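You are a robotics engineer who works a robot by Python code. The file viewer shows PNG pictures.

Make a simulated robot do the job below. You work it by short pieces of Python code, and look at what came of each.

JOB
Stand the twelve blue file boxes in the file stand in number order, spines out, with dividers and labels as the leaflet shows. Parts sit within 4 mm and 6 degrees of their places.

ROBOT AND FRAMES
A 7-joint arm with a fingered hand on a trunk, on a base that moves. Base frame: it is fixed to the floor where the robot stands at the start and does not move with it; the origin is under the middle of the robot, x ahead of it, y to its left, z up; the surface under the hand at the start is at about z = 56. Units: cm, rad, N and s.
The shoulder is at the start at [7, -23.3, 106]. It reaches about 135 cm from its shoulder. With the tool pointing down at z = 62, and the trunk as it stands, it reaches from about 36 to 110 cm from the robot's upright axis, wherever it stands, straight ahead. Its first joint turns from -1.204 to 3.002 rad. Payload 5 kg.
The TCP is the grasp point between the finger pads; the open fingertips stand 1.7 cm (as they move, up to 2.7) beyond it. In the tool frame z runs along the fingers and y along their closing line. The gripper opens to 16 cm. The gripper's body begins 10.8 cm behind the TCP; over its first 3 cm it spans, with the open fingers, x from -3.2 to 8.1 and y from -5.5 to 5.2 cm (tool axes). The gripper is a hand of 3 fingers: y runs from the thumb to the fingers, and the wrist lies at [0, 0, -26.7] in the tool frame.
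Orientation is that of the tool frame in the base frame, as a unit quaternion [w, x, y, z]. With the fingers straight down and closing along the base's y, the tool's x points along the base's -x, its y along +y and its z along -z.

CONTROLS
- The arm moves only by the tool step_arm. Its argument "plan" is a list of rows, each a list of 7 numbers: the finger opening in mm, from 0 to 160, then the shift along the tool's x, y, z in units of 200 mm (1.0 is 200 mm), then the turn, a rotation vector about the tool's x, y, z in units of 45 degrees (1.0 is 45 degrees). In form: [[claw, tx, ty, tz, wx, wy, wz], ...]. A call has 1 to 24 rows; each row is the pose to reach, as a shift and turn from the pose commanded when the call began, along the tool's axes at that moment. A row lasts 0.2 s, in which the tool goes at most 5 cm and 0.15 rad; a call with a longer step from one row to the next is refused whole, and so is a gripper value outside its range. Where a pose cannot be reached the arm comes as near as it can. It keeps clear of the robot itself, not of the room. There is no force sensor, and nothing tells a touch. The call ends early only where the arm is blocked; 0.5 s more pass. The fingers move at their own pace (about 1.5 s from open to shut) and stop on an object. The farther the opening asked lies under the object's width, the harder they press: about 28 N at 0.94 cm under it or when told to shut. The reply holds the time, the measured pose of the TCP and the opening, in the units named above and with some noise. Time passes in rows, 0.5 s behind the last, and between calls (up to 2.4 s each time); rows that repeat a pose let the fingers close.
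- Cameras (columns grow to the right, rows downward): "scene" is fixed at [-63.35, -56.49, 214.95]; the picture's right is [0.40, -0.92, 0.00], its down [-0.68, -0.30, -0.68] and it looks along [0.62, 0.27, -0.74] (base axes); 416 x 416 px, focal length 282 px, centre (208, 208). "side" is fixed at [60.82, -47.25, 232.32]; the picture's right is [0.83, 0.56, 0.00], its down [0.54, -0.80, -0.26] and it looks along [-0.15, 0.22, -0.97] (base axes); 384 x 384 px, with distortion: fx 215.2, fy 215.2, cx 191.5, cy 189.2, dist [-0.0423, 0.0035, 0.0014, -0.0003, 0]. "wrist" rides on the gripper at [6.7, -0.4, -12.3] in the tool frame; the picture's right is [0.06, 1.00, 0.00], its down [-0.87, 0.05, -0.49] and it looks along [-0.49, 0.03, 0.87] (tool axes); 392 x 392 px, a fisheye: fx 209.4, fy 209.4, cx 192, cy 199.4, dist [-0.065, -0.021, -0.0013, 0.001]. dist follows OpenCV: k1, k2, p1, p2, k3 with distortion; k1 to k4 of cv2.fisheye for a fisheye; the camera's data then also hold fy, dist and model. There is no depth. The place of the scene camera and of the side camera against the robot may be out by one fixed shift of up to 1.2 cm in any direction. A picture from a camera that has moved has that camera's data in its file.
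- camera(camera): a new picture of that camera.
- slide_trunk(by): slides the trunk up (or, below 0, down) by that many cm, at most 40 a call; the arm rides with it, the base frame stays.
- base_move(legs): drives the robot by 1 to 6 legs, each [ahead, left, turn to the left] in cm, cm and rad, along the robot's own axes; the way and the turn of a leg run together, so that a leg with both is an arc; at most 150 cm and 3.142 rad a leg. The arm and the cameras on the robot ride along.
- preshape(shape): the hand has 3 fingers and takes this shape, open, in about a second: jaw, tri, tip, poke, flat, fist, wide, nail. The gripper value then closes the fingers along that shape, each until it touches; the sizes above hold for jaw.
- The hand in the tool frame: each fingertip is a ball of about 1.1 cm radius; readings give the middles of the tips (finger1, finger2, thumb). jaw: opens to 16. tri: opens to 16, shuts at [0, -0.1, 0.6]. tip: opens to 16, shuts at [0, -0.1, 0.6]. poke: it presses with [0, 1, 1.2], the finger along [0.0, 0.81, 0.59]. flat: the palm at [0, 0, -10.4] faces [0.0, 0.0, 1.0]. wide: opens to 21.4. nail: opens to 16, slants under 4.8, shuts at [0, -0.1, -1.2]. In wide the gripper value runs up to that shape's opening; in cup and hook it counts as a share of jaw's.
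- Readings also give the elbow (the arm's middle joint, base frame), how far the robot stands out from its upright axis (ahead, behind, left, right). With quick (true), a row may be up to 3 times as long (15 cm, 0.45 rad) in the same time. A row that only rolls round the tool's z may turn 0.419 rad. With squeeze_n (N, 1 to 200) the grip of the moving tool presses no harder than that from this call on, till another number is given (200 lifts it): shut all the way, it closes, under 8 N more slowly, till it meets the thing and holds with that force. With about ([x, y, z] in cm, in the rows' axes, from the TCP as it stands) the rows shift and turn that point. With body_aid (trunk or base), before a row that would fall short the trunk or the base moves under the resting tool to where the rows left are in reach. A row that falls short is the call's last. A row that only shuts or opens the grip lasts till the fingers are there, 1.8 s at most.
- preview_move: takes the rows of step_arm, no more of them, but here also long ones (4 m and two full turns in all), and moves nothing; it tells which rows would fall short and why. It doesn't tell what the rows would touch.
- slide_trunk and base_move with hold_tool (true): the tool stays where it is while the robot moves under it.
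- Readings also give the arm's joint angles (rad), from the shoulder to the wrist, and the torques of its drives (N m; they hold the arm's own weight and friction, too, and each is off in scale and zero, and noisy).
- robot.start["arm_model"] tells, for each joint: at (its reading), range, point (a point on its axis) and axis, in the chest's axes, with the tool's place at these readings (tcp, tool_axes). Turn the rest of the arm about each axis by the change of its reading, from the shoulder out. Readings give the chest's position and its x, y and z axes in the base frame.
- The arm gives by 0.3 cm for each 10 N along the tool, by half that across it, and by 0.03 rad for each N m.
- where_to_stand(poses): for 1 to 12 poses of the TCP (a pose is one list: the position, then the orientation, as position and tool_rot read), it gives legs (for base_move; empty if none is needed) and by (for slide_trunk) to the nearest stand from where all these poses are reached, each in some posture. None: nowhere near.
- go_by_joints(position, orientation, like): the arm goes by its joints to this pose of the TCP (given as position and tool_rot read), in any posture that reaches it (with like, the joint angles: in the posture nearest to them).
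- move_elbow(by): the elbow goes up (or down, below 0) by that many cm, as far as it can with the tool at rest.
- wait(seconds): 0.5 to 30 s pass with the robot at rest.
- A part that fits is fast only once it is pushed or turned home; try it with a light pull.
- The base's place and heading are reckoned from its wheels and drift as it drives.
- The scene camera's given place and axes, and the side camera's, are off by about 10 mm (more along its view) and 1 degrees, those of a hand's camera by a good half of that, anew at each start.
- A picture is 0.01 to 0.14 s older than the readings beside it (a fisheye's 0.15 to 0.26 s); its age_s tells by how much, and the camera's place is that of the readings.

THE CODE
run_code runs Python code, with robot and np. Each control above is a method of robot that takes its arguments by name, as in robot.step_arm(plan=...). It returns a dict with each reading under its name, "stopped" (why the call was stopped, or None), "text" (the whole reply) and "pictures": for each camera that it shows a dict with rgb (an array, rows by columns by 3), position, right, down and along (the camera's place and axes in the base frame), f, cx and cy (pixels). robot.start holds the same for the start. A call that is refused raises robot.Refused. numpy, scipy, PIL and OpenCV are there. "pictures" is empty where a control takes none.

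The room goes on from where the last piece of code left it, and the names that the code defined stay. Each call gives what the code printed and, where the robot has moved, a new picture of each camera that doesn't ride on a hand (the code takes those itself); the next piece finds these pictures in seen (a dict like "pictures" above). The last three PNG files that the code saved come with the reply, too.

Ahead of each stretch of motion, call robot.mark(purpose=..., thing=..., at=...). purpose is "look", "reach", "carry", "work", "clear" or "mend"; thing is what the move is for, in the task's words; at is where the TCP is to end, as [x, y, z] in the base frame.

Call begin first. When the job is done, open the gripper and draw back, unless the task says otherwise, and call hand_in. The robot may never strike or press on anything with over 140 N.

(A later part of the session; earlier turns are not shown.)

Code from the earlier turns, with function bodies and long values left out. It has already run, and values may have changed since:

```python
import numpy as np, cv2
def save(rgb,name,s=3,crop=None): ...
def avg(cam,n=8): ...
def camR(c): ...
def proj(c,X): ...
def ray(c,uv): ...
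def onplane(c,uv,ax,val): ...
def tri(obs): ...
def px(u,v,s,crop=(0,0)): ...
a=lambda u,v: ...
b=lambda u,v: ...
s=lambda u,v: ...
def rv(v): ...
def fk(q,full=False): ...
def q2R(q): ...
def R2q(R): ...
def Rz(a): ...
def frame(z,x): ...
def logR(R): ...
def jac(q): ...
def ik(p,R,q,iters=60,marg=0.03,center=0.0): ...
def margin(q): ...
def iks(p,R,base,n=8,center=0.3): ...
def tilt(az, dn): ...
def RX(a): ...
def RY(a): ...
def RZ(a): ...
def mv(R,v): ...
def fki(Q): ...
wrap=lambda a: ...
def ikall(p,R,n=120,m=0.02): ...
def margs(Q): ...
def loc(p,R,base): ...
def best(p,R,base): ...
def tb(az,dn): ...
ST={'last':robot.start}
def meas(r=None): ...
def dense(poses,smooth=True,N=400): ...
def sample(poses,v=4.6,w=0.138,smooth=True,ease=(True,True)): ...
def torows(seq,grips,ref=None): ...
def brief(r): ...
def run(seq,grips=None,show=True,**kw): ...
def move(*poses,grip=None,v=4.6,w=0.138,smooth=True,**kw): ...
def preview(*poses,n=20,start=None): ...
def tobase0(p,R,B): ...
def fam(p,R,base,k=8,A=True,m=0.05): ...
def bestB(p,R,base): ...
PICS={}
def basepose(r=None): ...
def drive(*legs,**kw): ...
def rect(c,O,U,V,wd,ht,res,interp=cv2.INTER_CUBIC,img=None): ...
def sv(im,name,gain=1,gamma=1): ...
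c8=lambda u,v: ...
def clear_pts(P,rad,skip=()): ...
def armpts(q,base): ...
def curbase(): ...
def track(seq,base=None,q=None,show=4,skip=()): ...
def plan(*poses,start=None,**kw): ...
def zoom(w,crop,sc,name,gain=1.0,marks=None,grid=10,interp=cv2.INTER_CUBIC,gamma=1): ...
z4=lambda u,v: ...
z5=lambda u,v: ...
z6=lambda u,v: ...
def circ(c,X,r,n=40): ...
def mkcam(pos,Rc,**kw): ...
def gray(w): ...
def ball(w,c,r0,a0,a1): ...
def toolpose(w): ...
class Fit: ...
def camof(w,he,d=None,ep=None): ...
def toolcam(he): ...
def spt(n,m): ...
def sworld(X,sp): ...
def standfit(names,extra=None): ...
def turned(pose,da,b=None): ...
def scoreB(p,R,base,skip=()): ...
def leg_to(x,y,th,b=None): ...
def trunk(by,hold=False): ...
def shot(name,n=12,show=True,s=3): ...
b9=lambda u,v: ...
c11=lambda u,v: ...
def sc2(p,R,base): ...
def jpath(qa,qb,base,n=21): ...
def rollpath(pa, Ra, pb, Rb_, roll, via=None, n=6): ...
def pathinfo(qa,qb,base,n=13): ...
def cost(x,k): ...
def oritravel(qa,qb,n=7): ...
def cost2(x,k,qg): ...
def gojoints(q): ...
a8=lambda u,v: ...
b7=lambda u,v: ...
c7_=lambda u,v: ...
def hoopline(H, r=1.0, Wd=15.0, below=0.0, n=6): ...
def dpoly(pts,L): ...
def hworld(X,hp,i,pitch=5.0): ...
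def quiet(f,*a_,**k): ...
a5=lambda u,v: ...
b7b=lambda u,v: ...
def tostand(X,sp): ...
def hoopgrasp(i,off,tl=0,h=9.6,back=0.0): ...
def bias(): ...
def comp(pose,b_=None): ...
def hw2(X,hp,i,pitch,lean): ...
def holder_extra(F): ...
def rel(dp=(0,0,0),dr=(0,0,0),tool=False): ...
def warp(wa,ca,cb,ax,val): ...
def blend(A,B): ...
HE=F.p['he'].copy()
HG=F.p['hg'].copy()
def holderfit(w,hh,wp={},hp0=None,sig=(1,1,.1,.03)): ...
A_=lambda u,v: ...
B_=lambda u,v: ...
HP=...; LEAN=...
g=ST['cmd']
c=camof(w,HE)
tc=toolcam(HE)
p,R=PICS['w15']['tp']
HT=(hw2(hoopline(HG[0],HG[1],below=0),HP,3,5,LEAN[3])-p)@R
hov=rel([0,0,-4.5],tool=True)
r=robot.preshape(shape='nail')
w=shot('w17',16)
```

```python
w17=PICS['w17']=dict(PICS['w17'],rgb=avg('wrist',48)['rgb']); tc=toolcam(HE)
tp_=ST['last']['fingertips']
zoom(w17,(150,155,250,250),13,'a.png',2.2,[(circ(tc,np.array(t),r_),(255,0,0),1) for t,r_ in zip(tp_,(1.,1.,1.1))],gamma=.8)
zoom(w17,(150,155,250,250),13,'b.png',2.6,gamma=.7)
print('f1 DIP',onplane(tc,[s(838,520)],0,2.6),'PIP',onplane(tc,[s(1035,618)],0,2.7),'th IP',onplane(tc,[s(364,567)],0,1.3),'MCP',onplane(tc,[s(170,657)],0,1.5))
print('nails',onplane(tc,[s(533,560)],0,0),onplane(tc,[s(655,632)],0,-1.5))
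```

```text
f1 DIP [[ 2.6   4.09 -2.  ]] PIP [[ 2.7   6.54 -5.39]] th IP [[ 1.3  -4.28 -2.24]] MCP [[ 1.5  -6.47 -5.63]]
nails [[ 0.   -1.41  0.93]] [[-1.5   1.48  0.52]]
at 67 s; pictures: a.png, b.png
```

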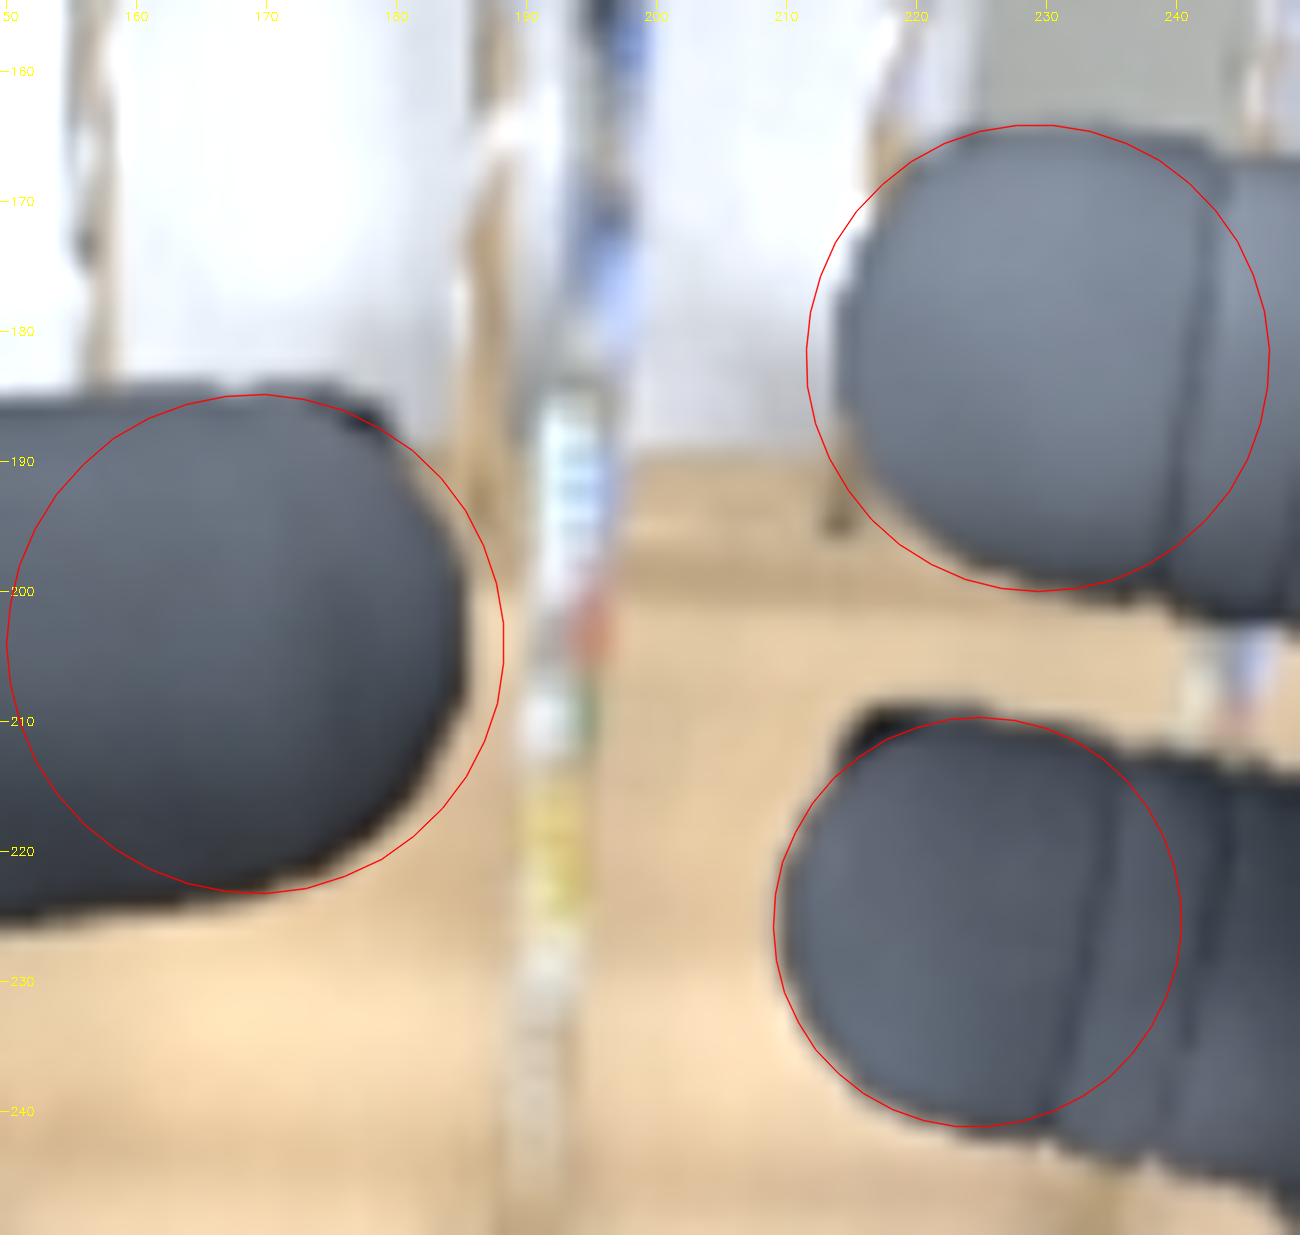

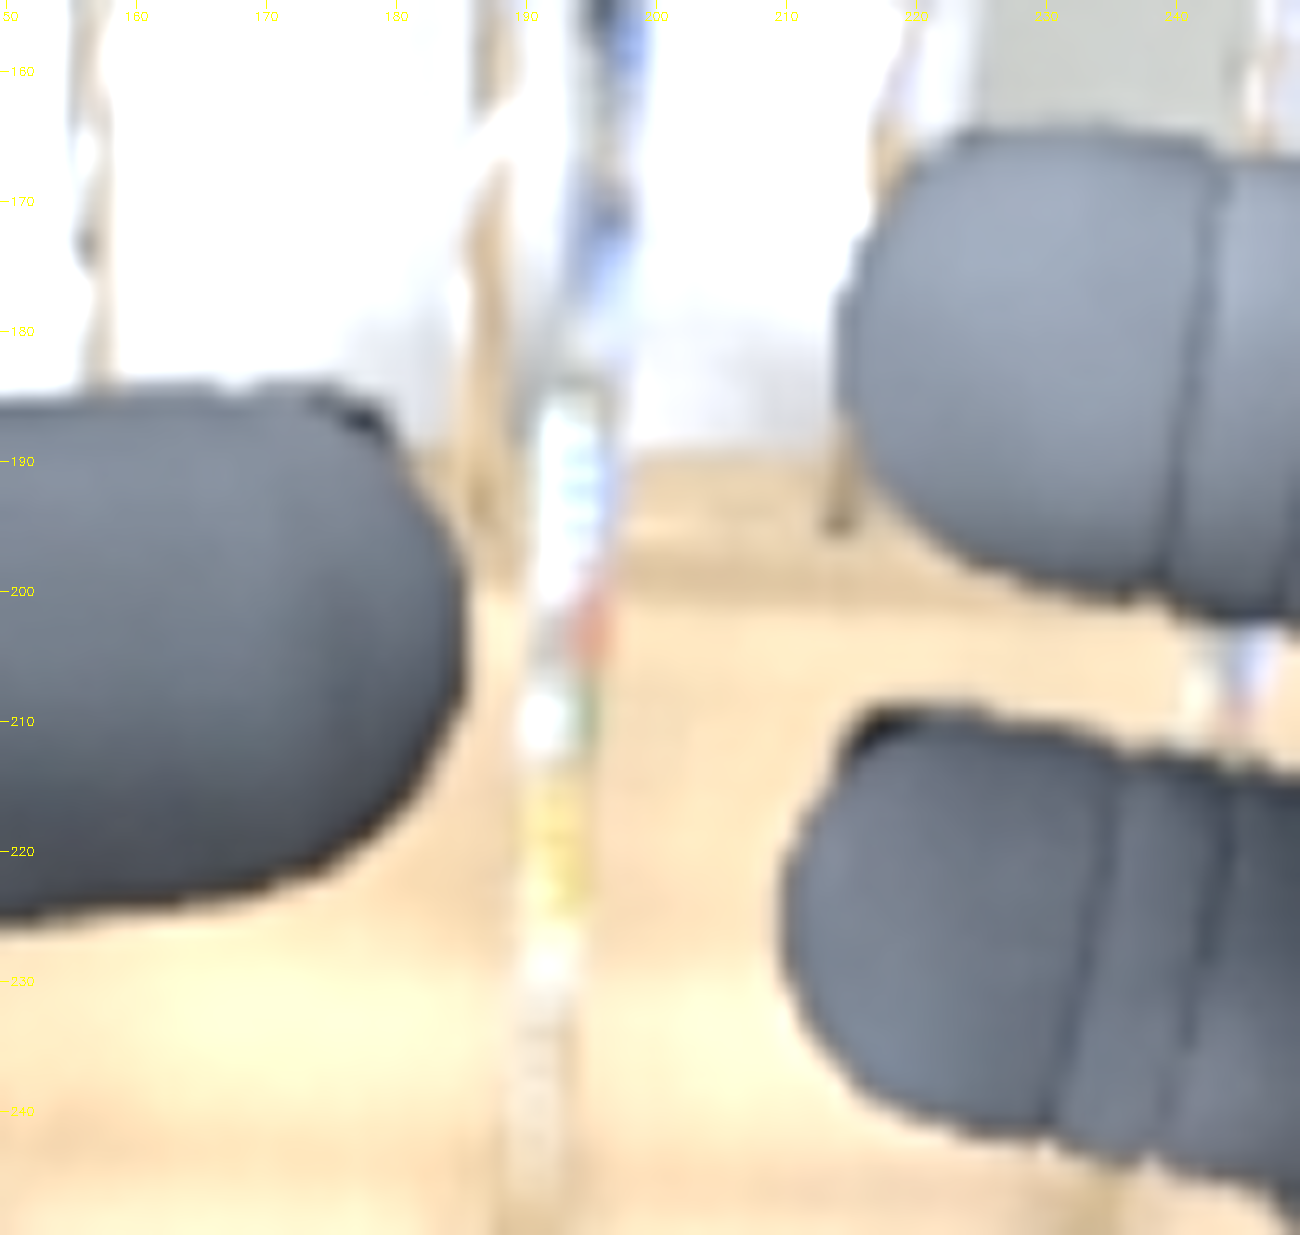

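```python
c=camof(w17,HE)
zoom(w17,(125,105,265,270),7,'a.png',1.8,[(proj(c,hw2(hoopline(HG[0],HG[1]),HP,i,5,0)),(255,0,0),1) for i in (2,3,4)])
zoom(w17,(130,240,260,275),10,'b.png',2.0,[(proj(c,np.vstack([hworld([0,0,0],HP,i) for i in (2,3,4)])),(255,0,0))])
```

```text
at 67 s; pictures: a.png, b.png
```

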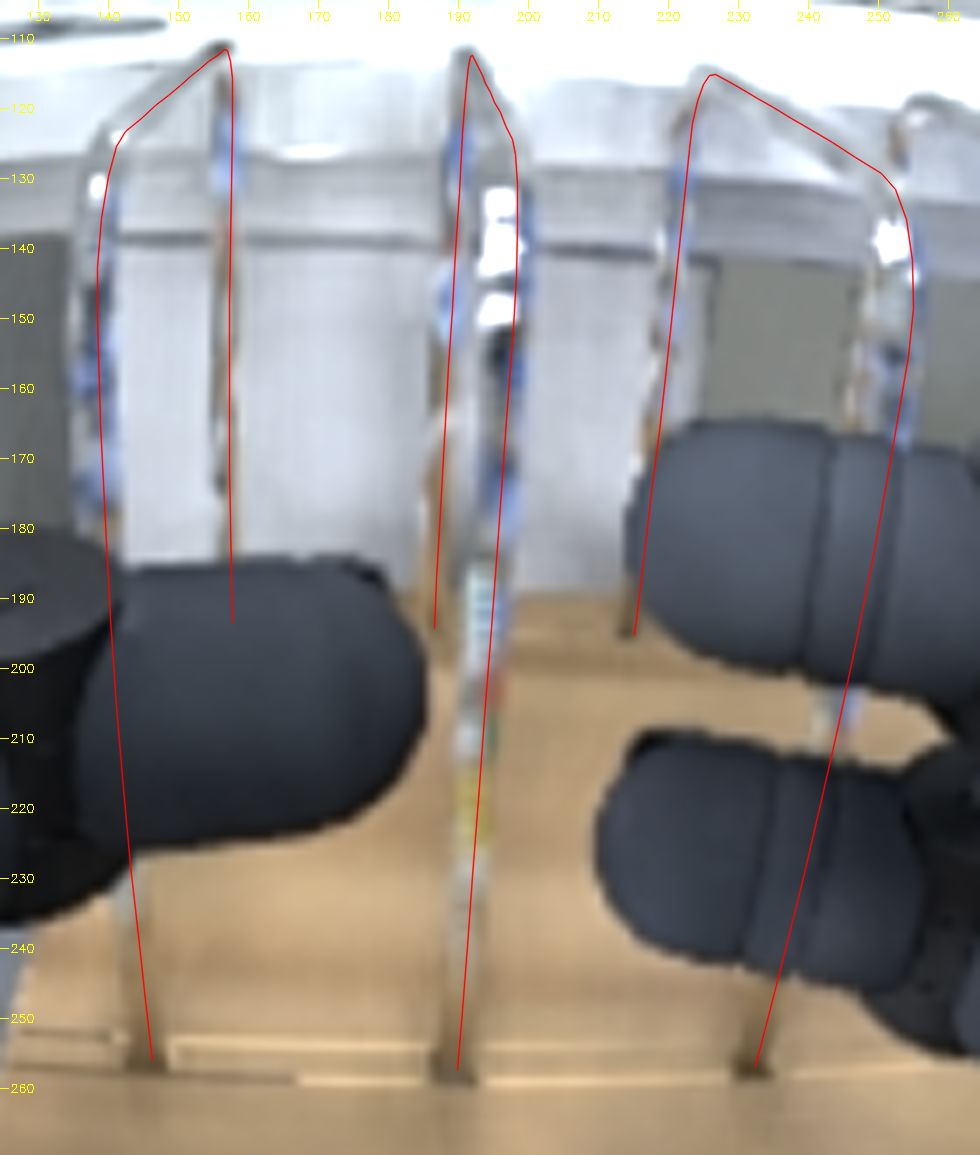

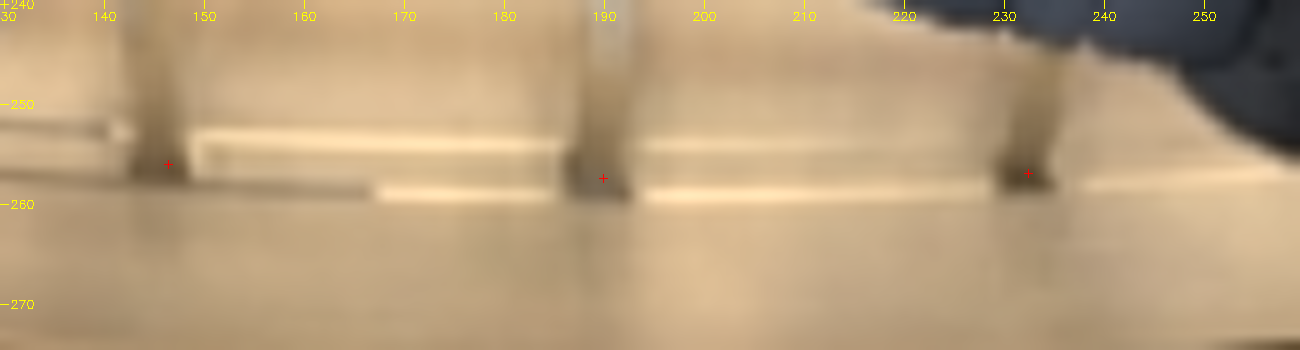

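```python
PIN=np.array([0,-0.06,-0.55])
HP[1]-=0.05; HP[0]+=0.04
g=hoopgrasp(3,-1.5)
robot.mark(purpose='reach',thing='divider',at=[float(x) for x in g[0]])
move(g,grip=14,v=1.8)
p,R=shot('tmp',1,show=False)['tp']; lt=R.T@(hworld([0,0,9.6],HP,3)[0]-p); print('leg in tool',lt)
if -1.0<lt[2]<-0.25 and abs(lt[1])<0.35:
    run([g],[0],squeeze_n=5)
print(ST['last']['fingertips'],ST['last']['joint torques'])
w=shot('w18',16,show=False); c=camof(w,HE)
zoom(w,(130,90,290,300),5,'a.png',1.6,[(proj(c,hw2(hoopline(HG[0],HG[1]),HP,i,5,LEAN[i])),(255,0,0),1) for i in (2,3,4)]+[(proj(toolcam(HE),ST['last']['fingertips']),(0,255,0))])
zoom(w,(160,155,240,250),11,'b.png',2.4)
p,R=w['tp']; print('leg in tool',R.T@(hw2([0,0,9.6],HP,3,5,LEAN[3])[0]-p))
```

```text
t 68.4 stop None pos [65.06, -70.55, 69.25] open 1.42 q [0.623, 0.239, 1.539, 1.105, 0.562, 0.508, 1.159] elbow [31.57, -7.23, 84.53] base [-22.59, 4.46, 0.598] chest [-22.09, 3.88, 127.97]
  err [-0.    0.34 -0.1 ] [0.34 0.46 0.15]
leg in tool [ 0.11 -0.05 -0.28]
t 69.5 stop None pos [65.06, -70.59, 69.25] open 0.0 q [0.623, 0.239, 1.539, 1.105, 0.562, 0.508, 1.159] elbow [31.57, -7.23, 84.53] base [-22.59, 4.45, 0.598] chest [-22.09, 3.87, 127.97]
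  err [-0.   0.3 -0.1] [ 0.39  0.41 -0.02]
[[1.48, 0.98, -1.11], [-1.46, 0.92, -1.2], [-0.05, -1.2, -1.3]] [32.54, 26.69, -13.97, 14.52, -1.3, 1.63, 0.07]
leg in tool [ 0.11 -0.08 -0.32]
at 70 s; pictures: scene, side, a.png, b.png
```

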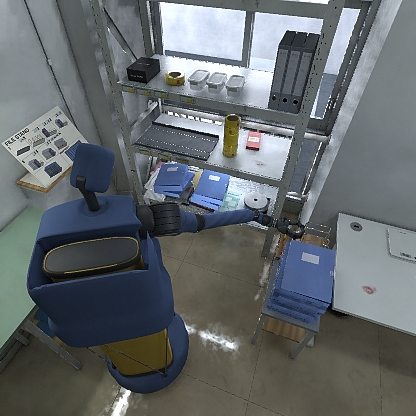

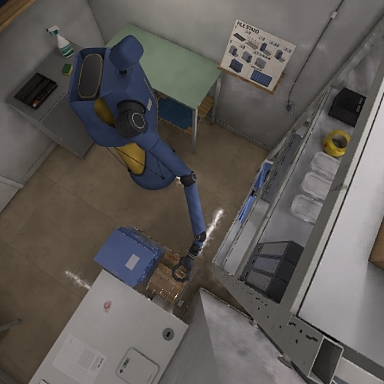

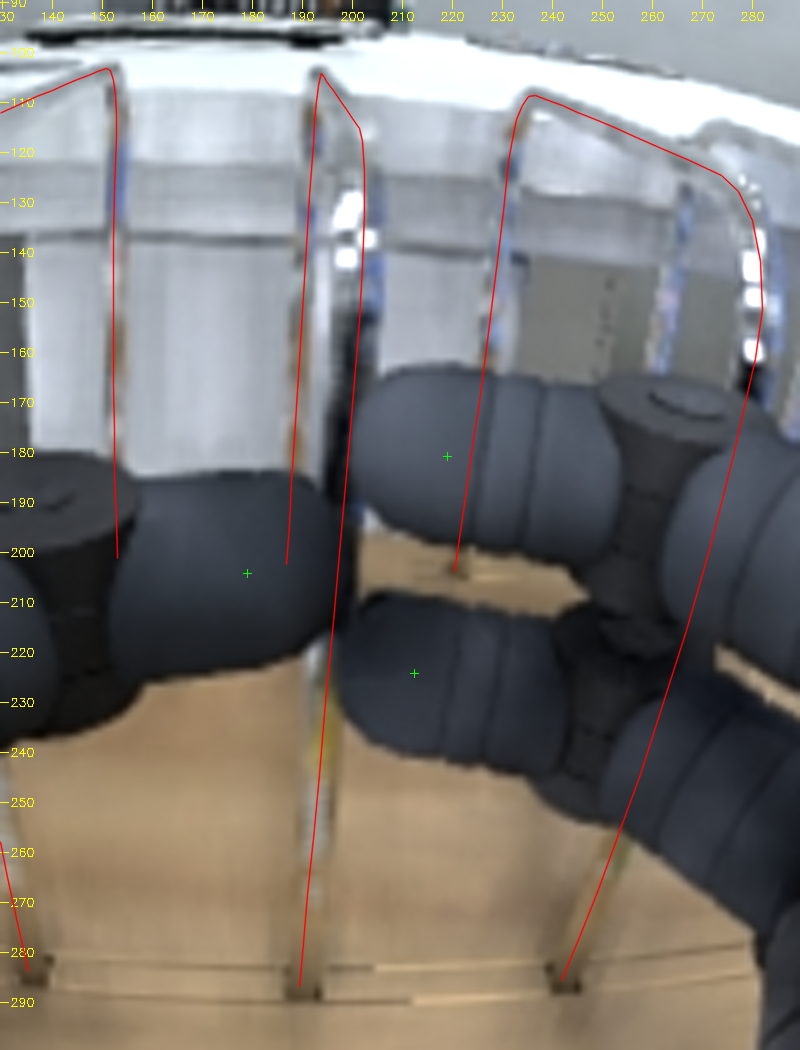

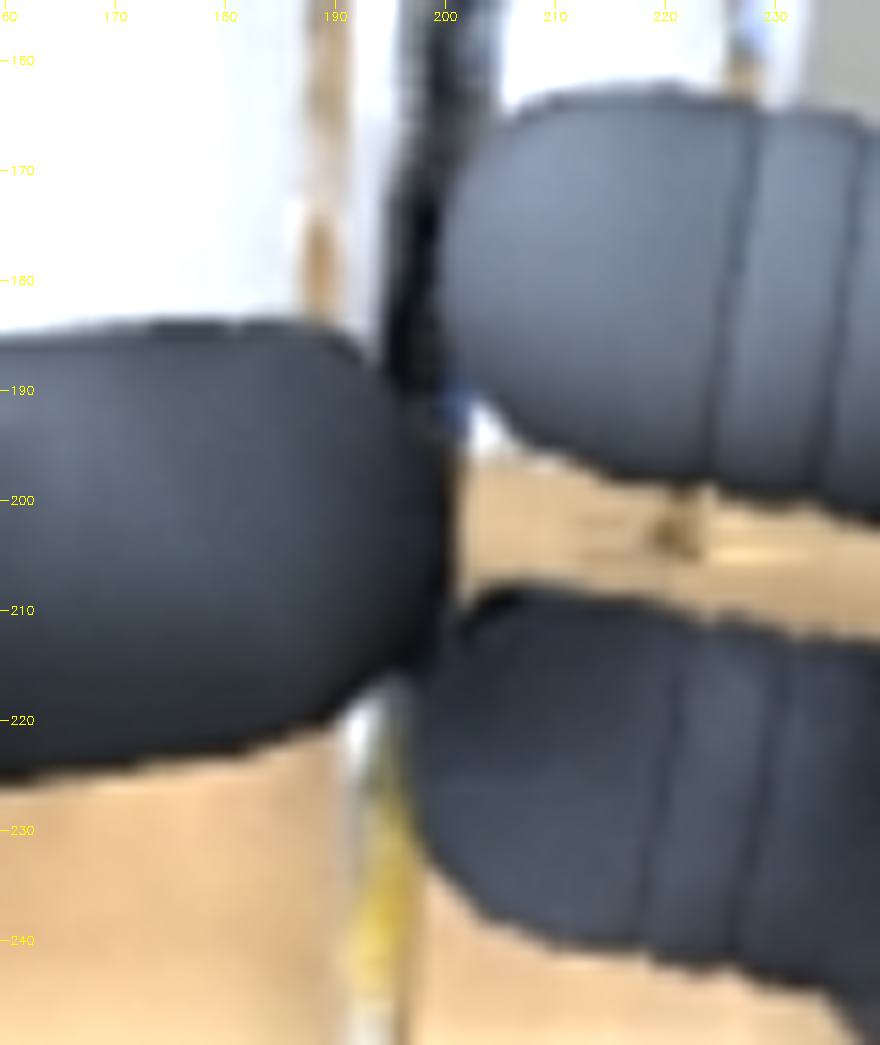

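```python
robot.mark(purpose='carry',thing='divider',at=[float(x) for x in rel([0,0,1.1])[0]])
run([rel([0,0,.5]),rel([0,0,1.1])],0)
print(ST['last']['fingertips'],ST['last']['joint torques'])
w=shot('w19',16,show=False); tc=toolcam(HE)
p,R=PICS['w18']['tp']; HT=(hw2(hoopline(HG[0],HG[1],below=0),HP,3,5,LEAN[3])-p)@R
zoom(w,(130,90,290,300),5,'a.png',1.6,[(proj(tc,HT),(255,0,0),1)]+[(proj(toolcam(HE),ST['last']['fingertips']),(0,255,0))])
zoom(blend(PICS['w18']['rgb'],w['rgb']),(150,90,260,300),5,'b.png',1.6)
```

```text
t 70.3 stop None pos [65.14, -70.68, 70.44] open 0.0 q [0.627, 0.232, 1.531, 1.133, 0.565, 0.489, 1.147] elbow [31.64, -6.59, 84.18] base [-22.59, 4.45, 0.598] chest [-22.08, 3.88, 127.97]
  err [ 0.08  0.21 -0.01] [ 0.45  0.35 -0.08]
[[1.48, 0.98, -1.11], [-1.46, 0.92, -1.2], [-0.05, -1.2, -1.3]] [33.59, 28.19, -14.36, 15.01, -1.27, 1.77, 0.08]
at 70 s; pictures: scene, side, a.png, b.png
```

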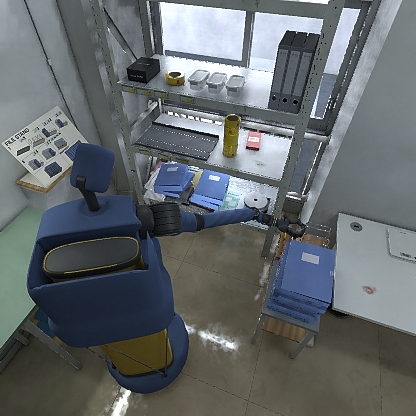

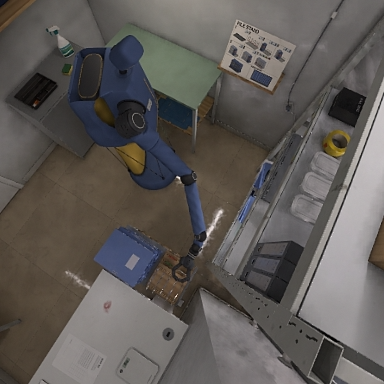

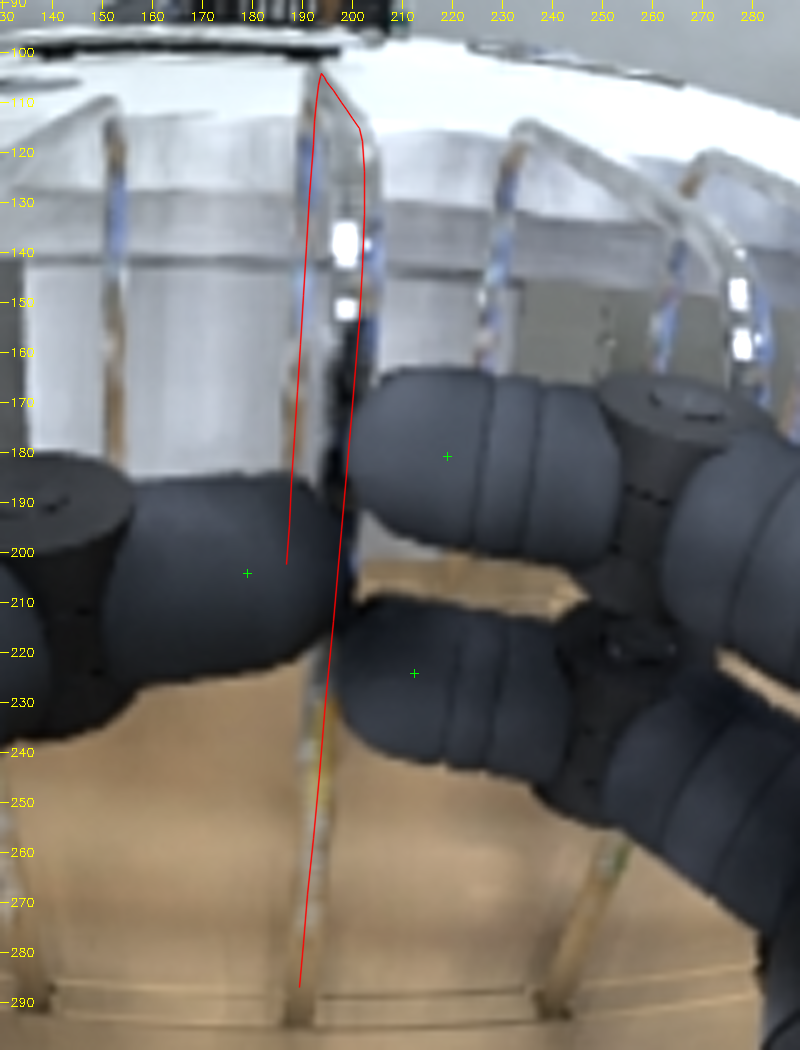

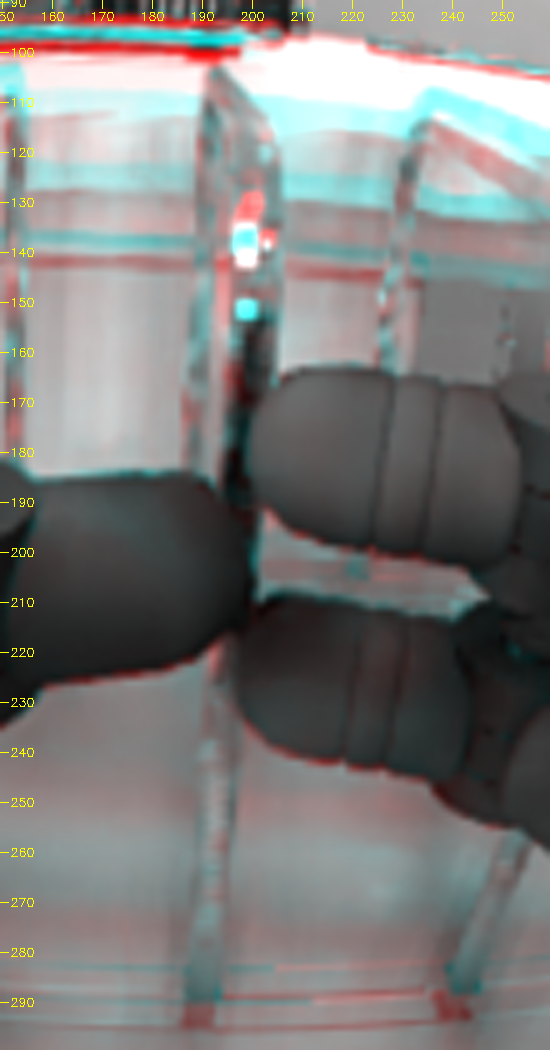

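```python
robot.mark(purpose='carry',thing='divider',at=[float(x) for x in rel([0,0,3.6])[0]])
run([rel([0,0,z_]) for z_ in (.8,1.7,2.7,3.6)],0)
print(ST['last']['fingertips'],ST['last']['joint torques'])
w=shot('w20',24,show=False)
zoom(w,(130,90,290,330),5,'a.png',1.6,[(proj(tc,HT),(255,0,0),1)])
zoom(w,(165,260,220,330),12,'b.png',2.0)
```

```text
t 71.6 stop None pos [65.04, -70.52, 74.08] open 0.0 q [0.639, 0.218, 1.504, 1.211, 0.572, 0.438, 1.107] elbow [32.01, -5.68, 84.65] base [-22.59, 4.46, 0.598] chest [-22.08, 3.9, 127.97]
  err [-0.02  0.37  0.03] [ 0.23  0.12 -0.08]
[[1.48, 0.98, -1.11], [-1.46, 0.92, -1.2], [-0.05, -1.2, -1.3]] [33.73, 27.18, -14.57, 15.06, -1.71, 1.71, 0.13]
at 72 s; pictures: scene, side, a.png, b.png
```

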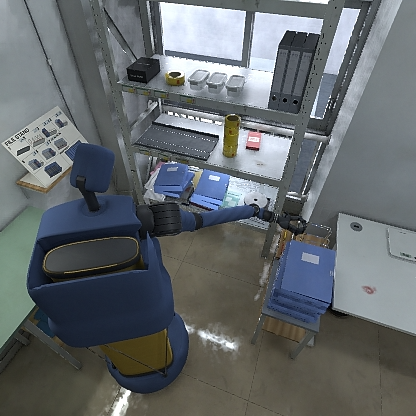

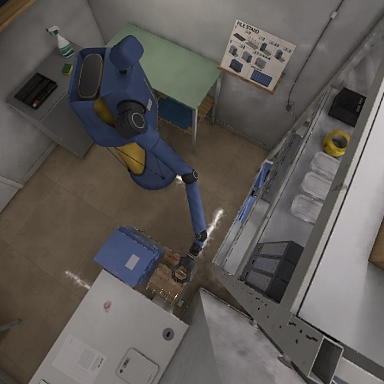

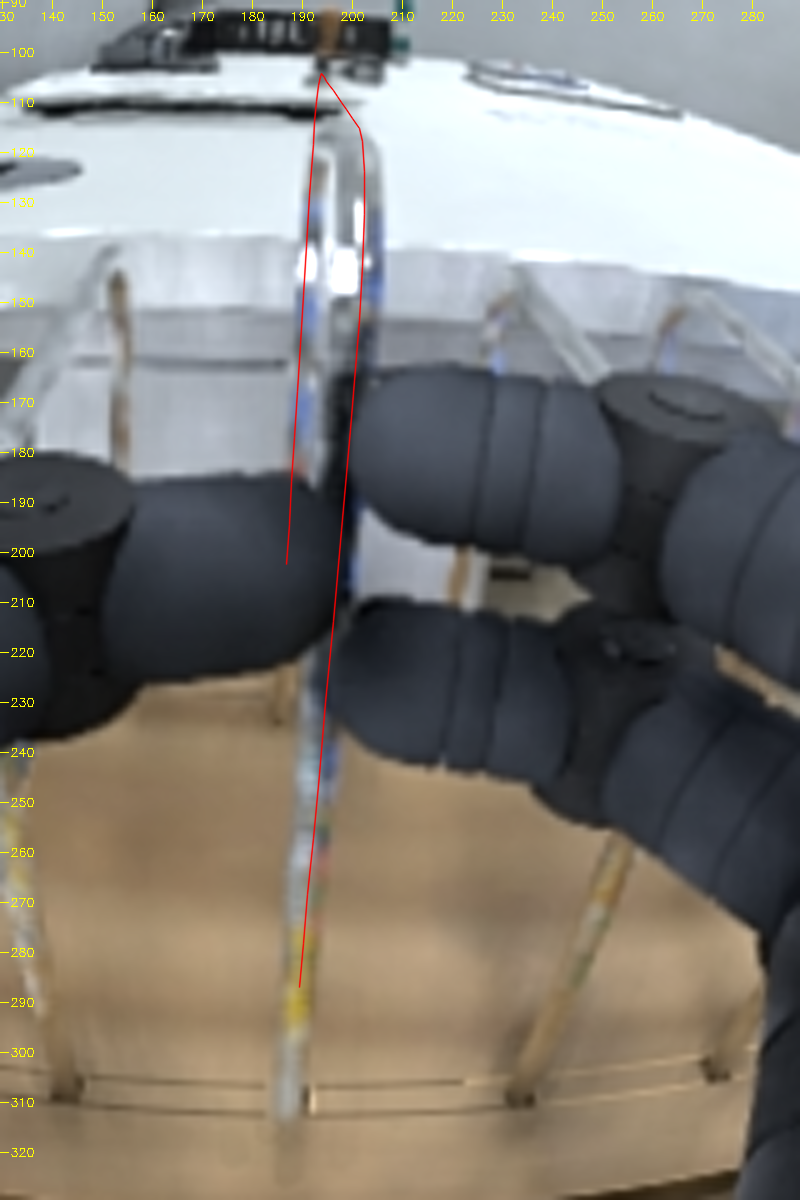

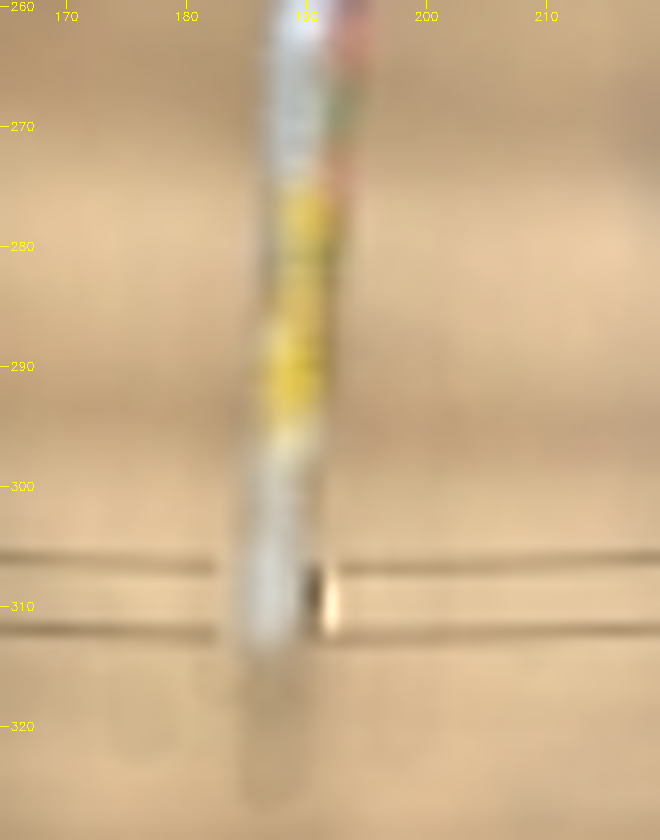

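```python
run([ST['cmd']]*2,0,squeeze_n=10)
print(ST['last']['fingertips'],ST['last']['joint torques'])
w=shot('w21',24,show=False)
zoom(w,(130,90,290,340),5,'a.png',1.6,[(proj(tc,HT),(255,0,0),1)])
zoom(blend(PICS['w20']['rgb'],w['rgb']),(150,90,260,340),5,'b.png',1.6)
```

```text
t 72.1 stop None pos [65.06, -70.51, 74.08] open 0.0 q [0.639, 0.218, 1.504, 1.211, 0.572, 0.44, 1.108] elbow [32.01, -5.68, 84.65] base [-22.59, 4.46, 0.598] chest [-22.08, 3.89, 127.97]
  err [-0.    0.38  0.03] [0.11 0.23 0.15]
[[1.48, 0.98, -1.11], [-1.46, 0.92, -1.2], [-0.05, -1.2, -1.3]] [33.19, 28.29, -13.73, 15.49, -1.44, 1.62, 0.14]
at 72 s; pictures: scene, side, a.png, b.png
```

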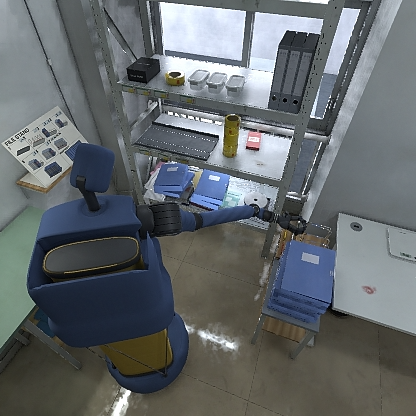

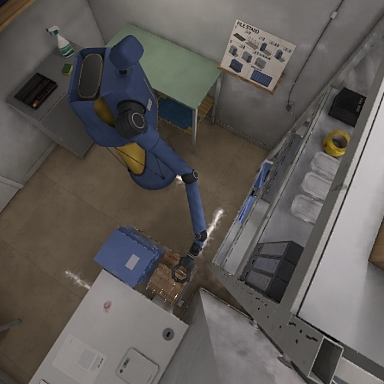

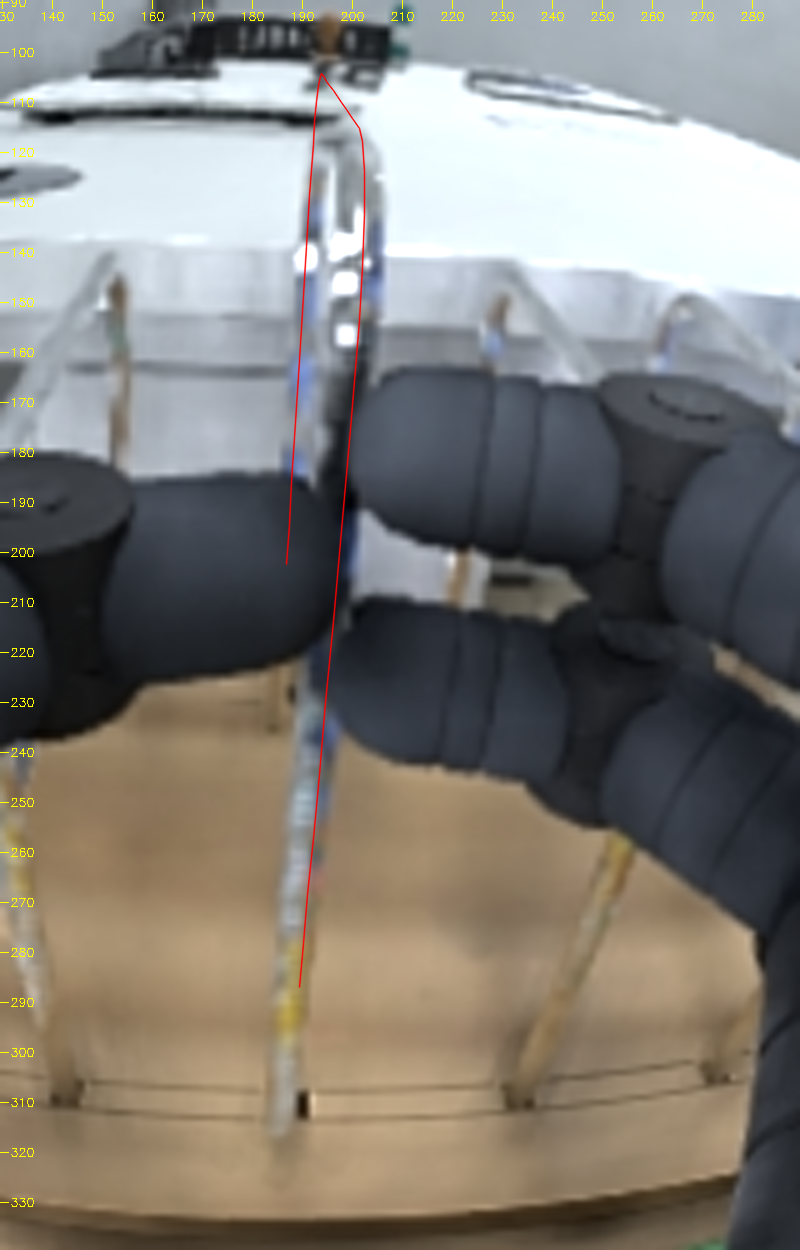

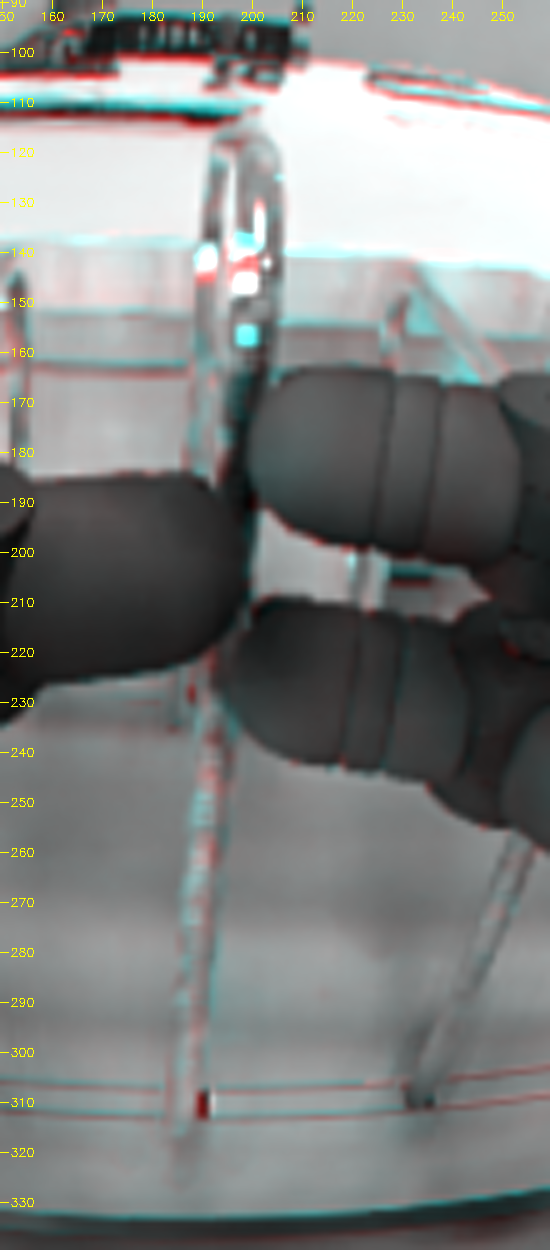

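```python
run([rel([0,0,z_]) for z_ in (.8,1.7,2.5,2.5)],0)
print(ST['last']['fingertips'],ST['last']['joint torques'])
w=shot('w22',24,show=False)
zoom(w,(130,90,290,350),5,'a.png',1.6,[(proj(tc,HT),(255,0,0),1)])
zoom(blend(PICS['w21']['rgb'],w['rgb']),(150,90,260,350),5,'b.png',1.6)
```

```text
t 73.2 stop None pos [65.18, -70.73, 76.46] open 0.0 q [0.646, 0.211, 1.489, 1.26, 0.576, 0.405, 1.08] elbow [32.2, -4.94, 84.76] base [-22.59, 4.45, 0.598] chest [-22.08, 3.89, 127.97]
  err [ 0.12  0.16 -0.09] [0.23 0.23 0.04]
[[1.49, 0.53, -1.23], [-1.43, 0.73, -1.18], [0.04, -0.96, -1.3]] [33.24, 26.92, -12.95, 15.83, -1.62, 1.76, 0.0]
at 73 s; pictures: scene, side, a.png, b.png
```

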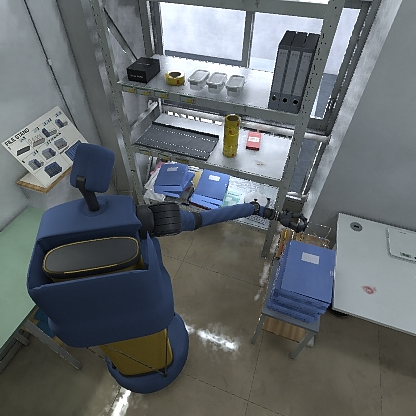

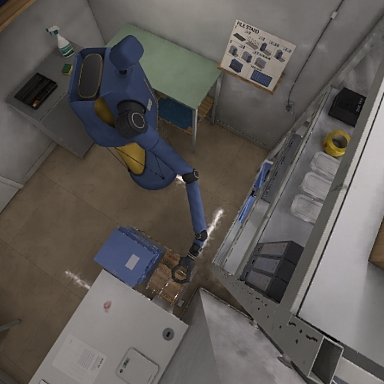

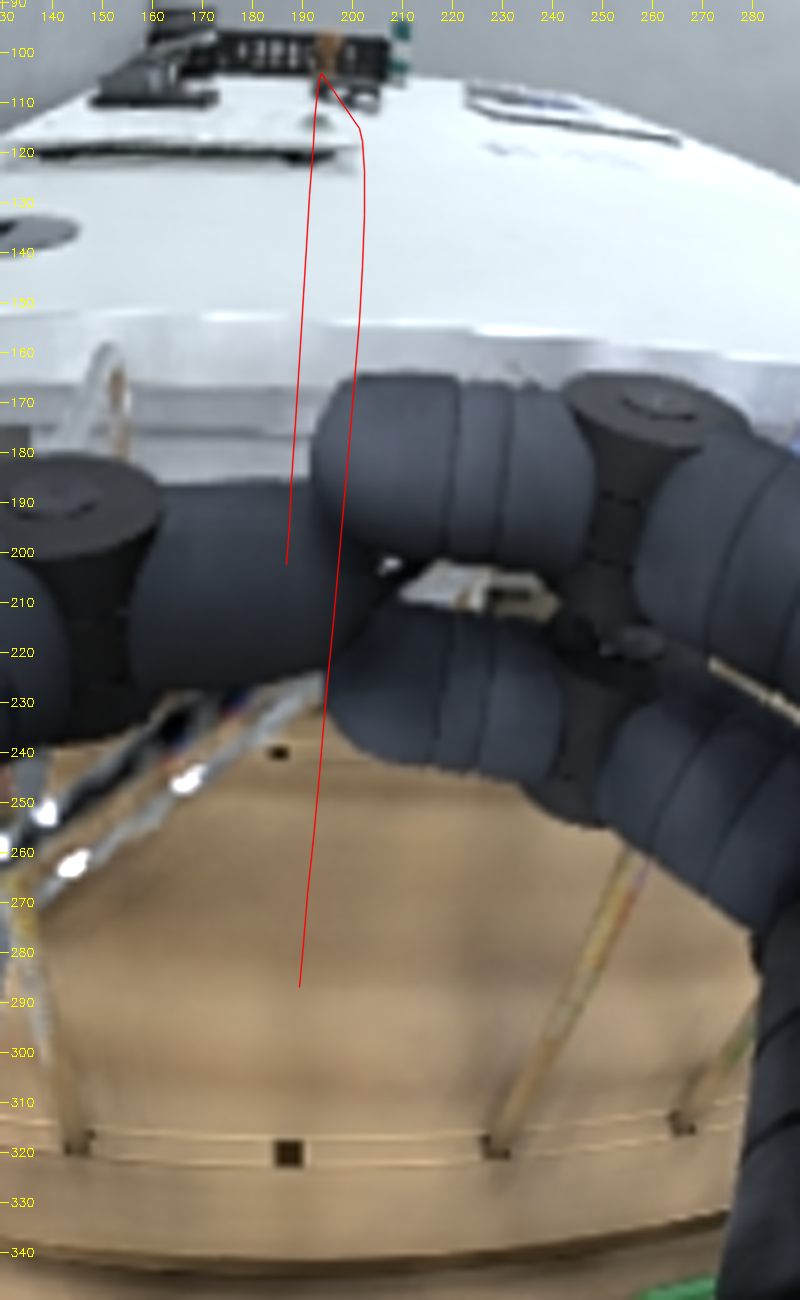

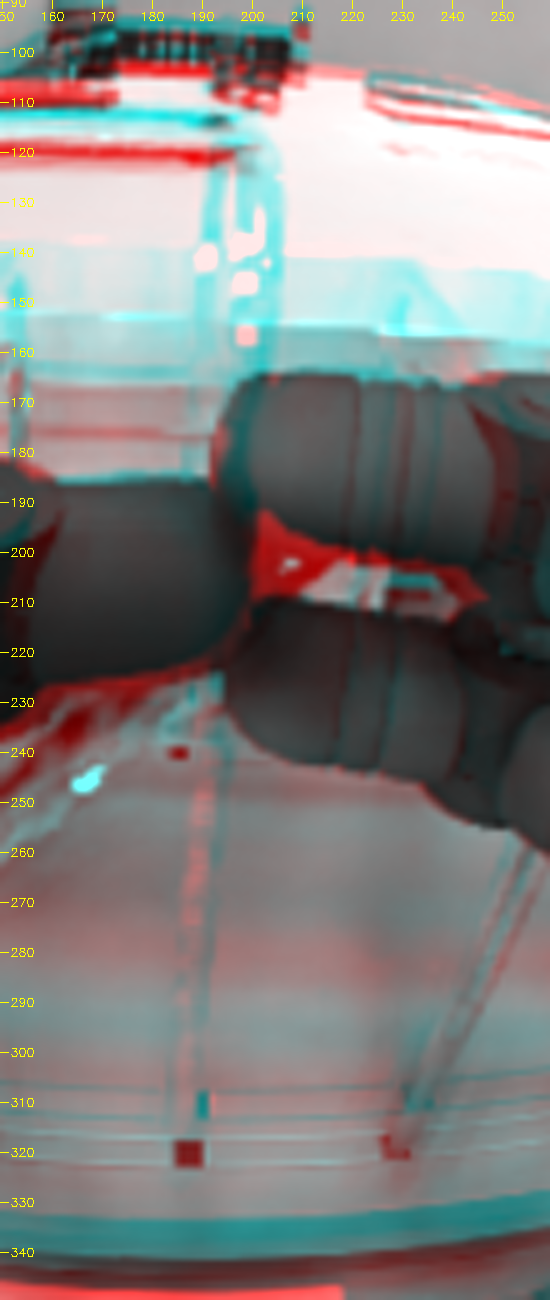

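```python
w=shot('w23',24,show=False)
save(np.clip(w['rgb']*1.5,0,255),'w23.png')
S2=avg('scene',12); D2=avg('side',12)
zoom(D2,(135,235,215,320),12,'a.png',1.6,grid=0)
zoom(S2,(260,195,350,270),12,'b.png',1.3,grid=0)
```

```text
at 73 s; pictures: w23.png, a.png, b.png
```

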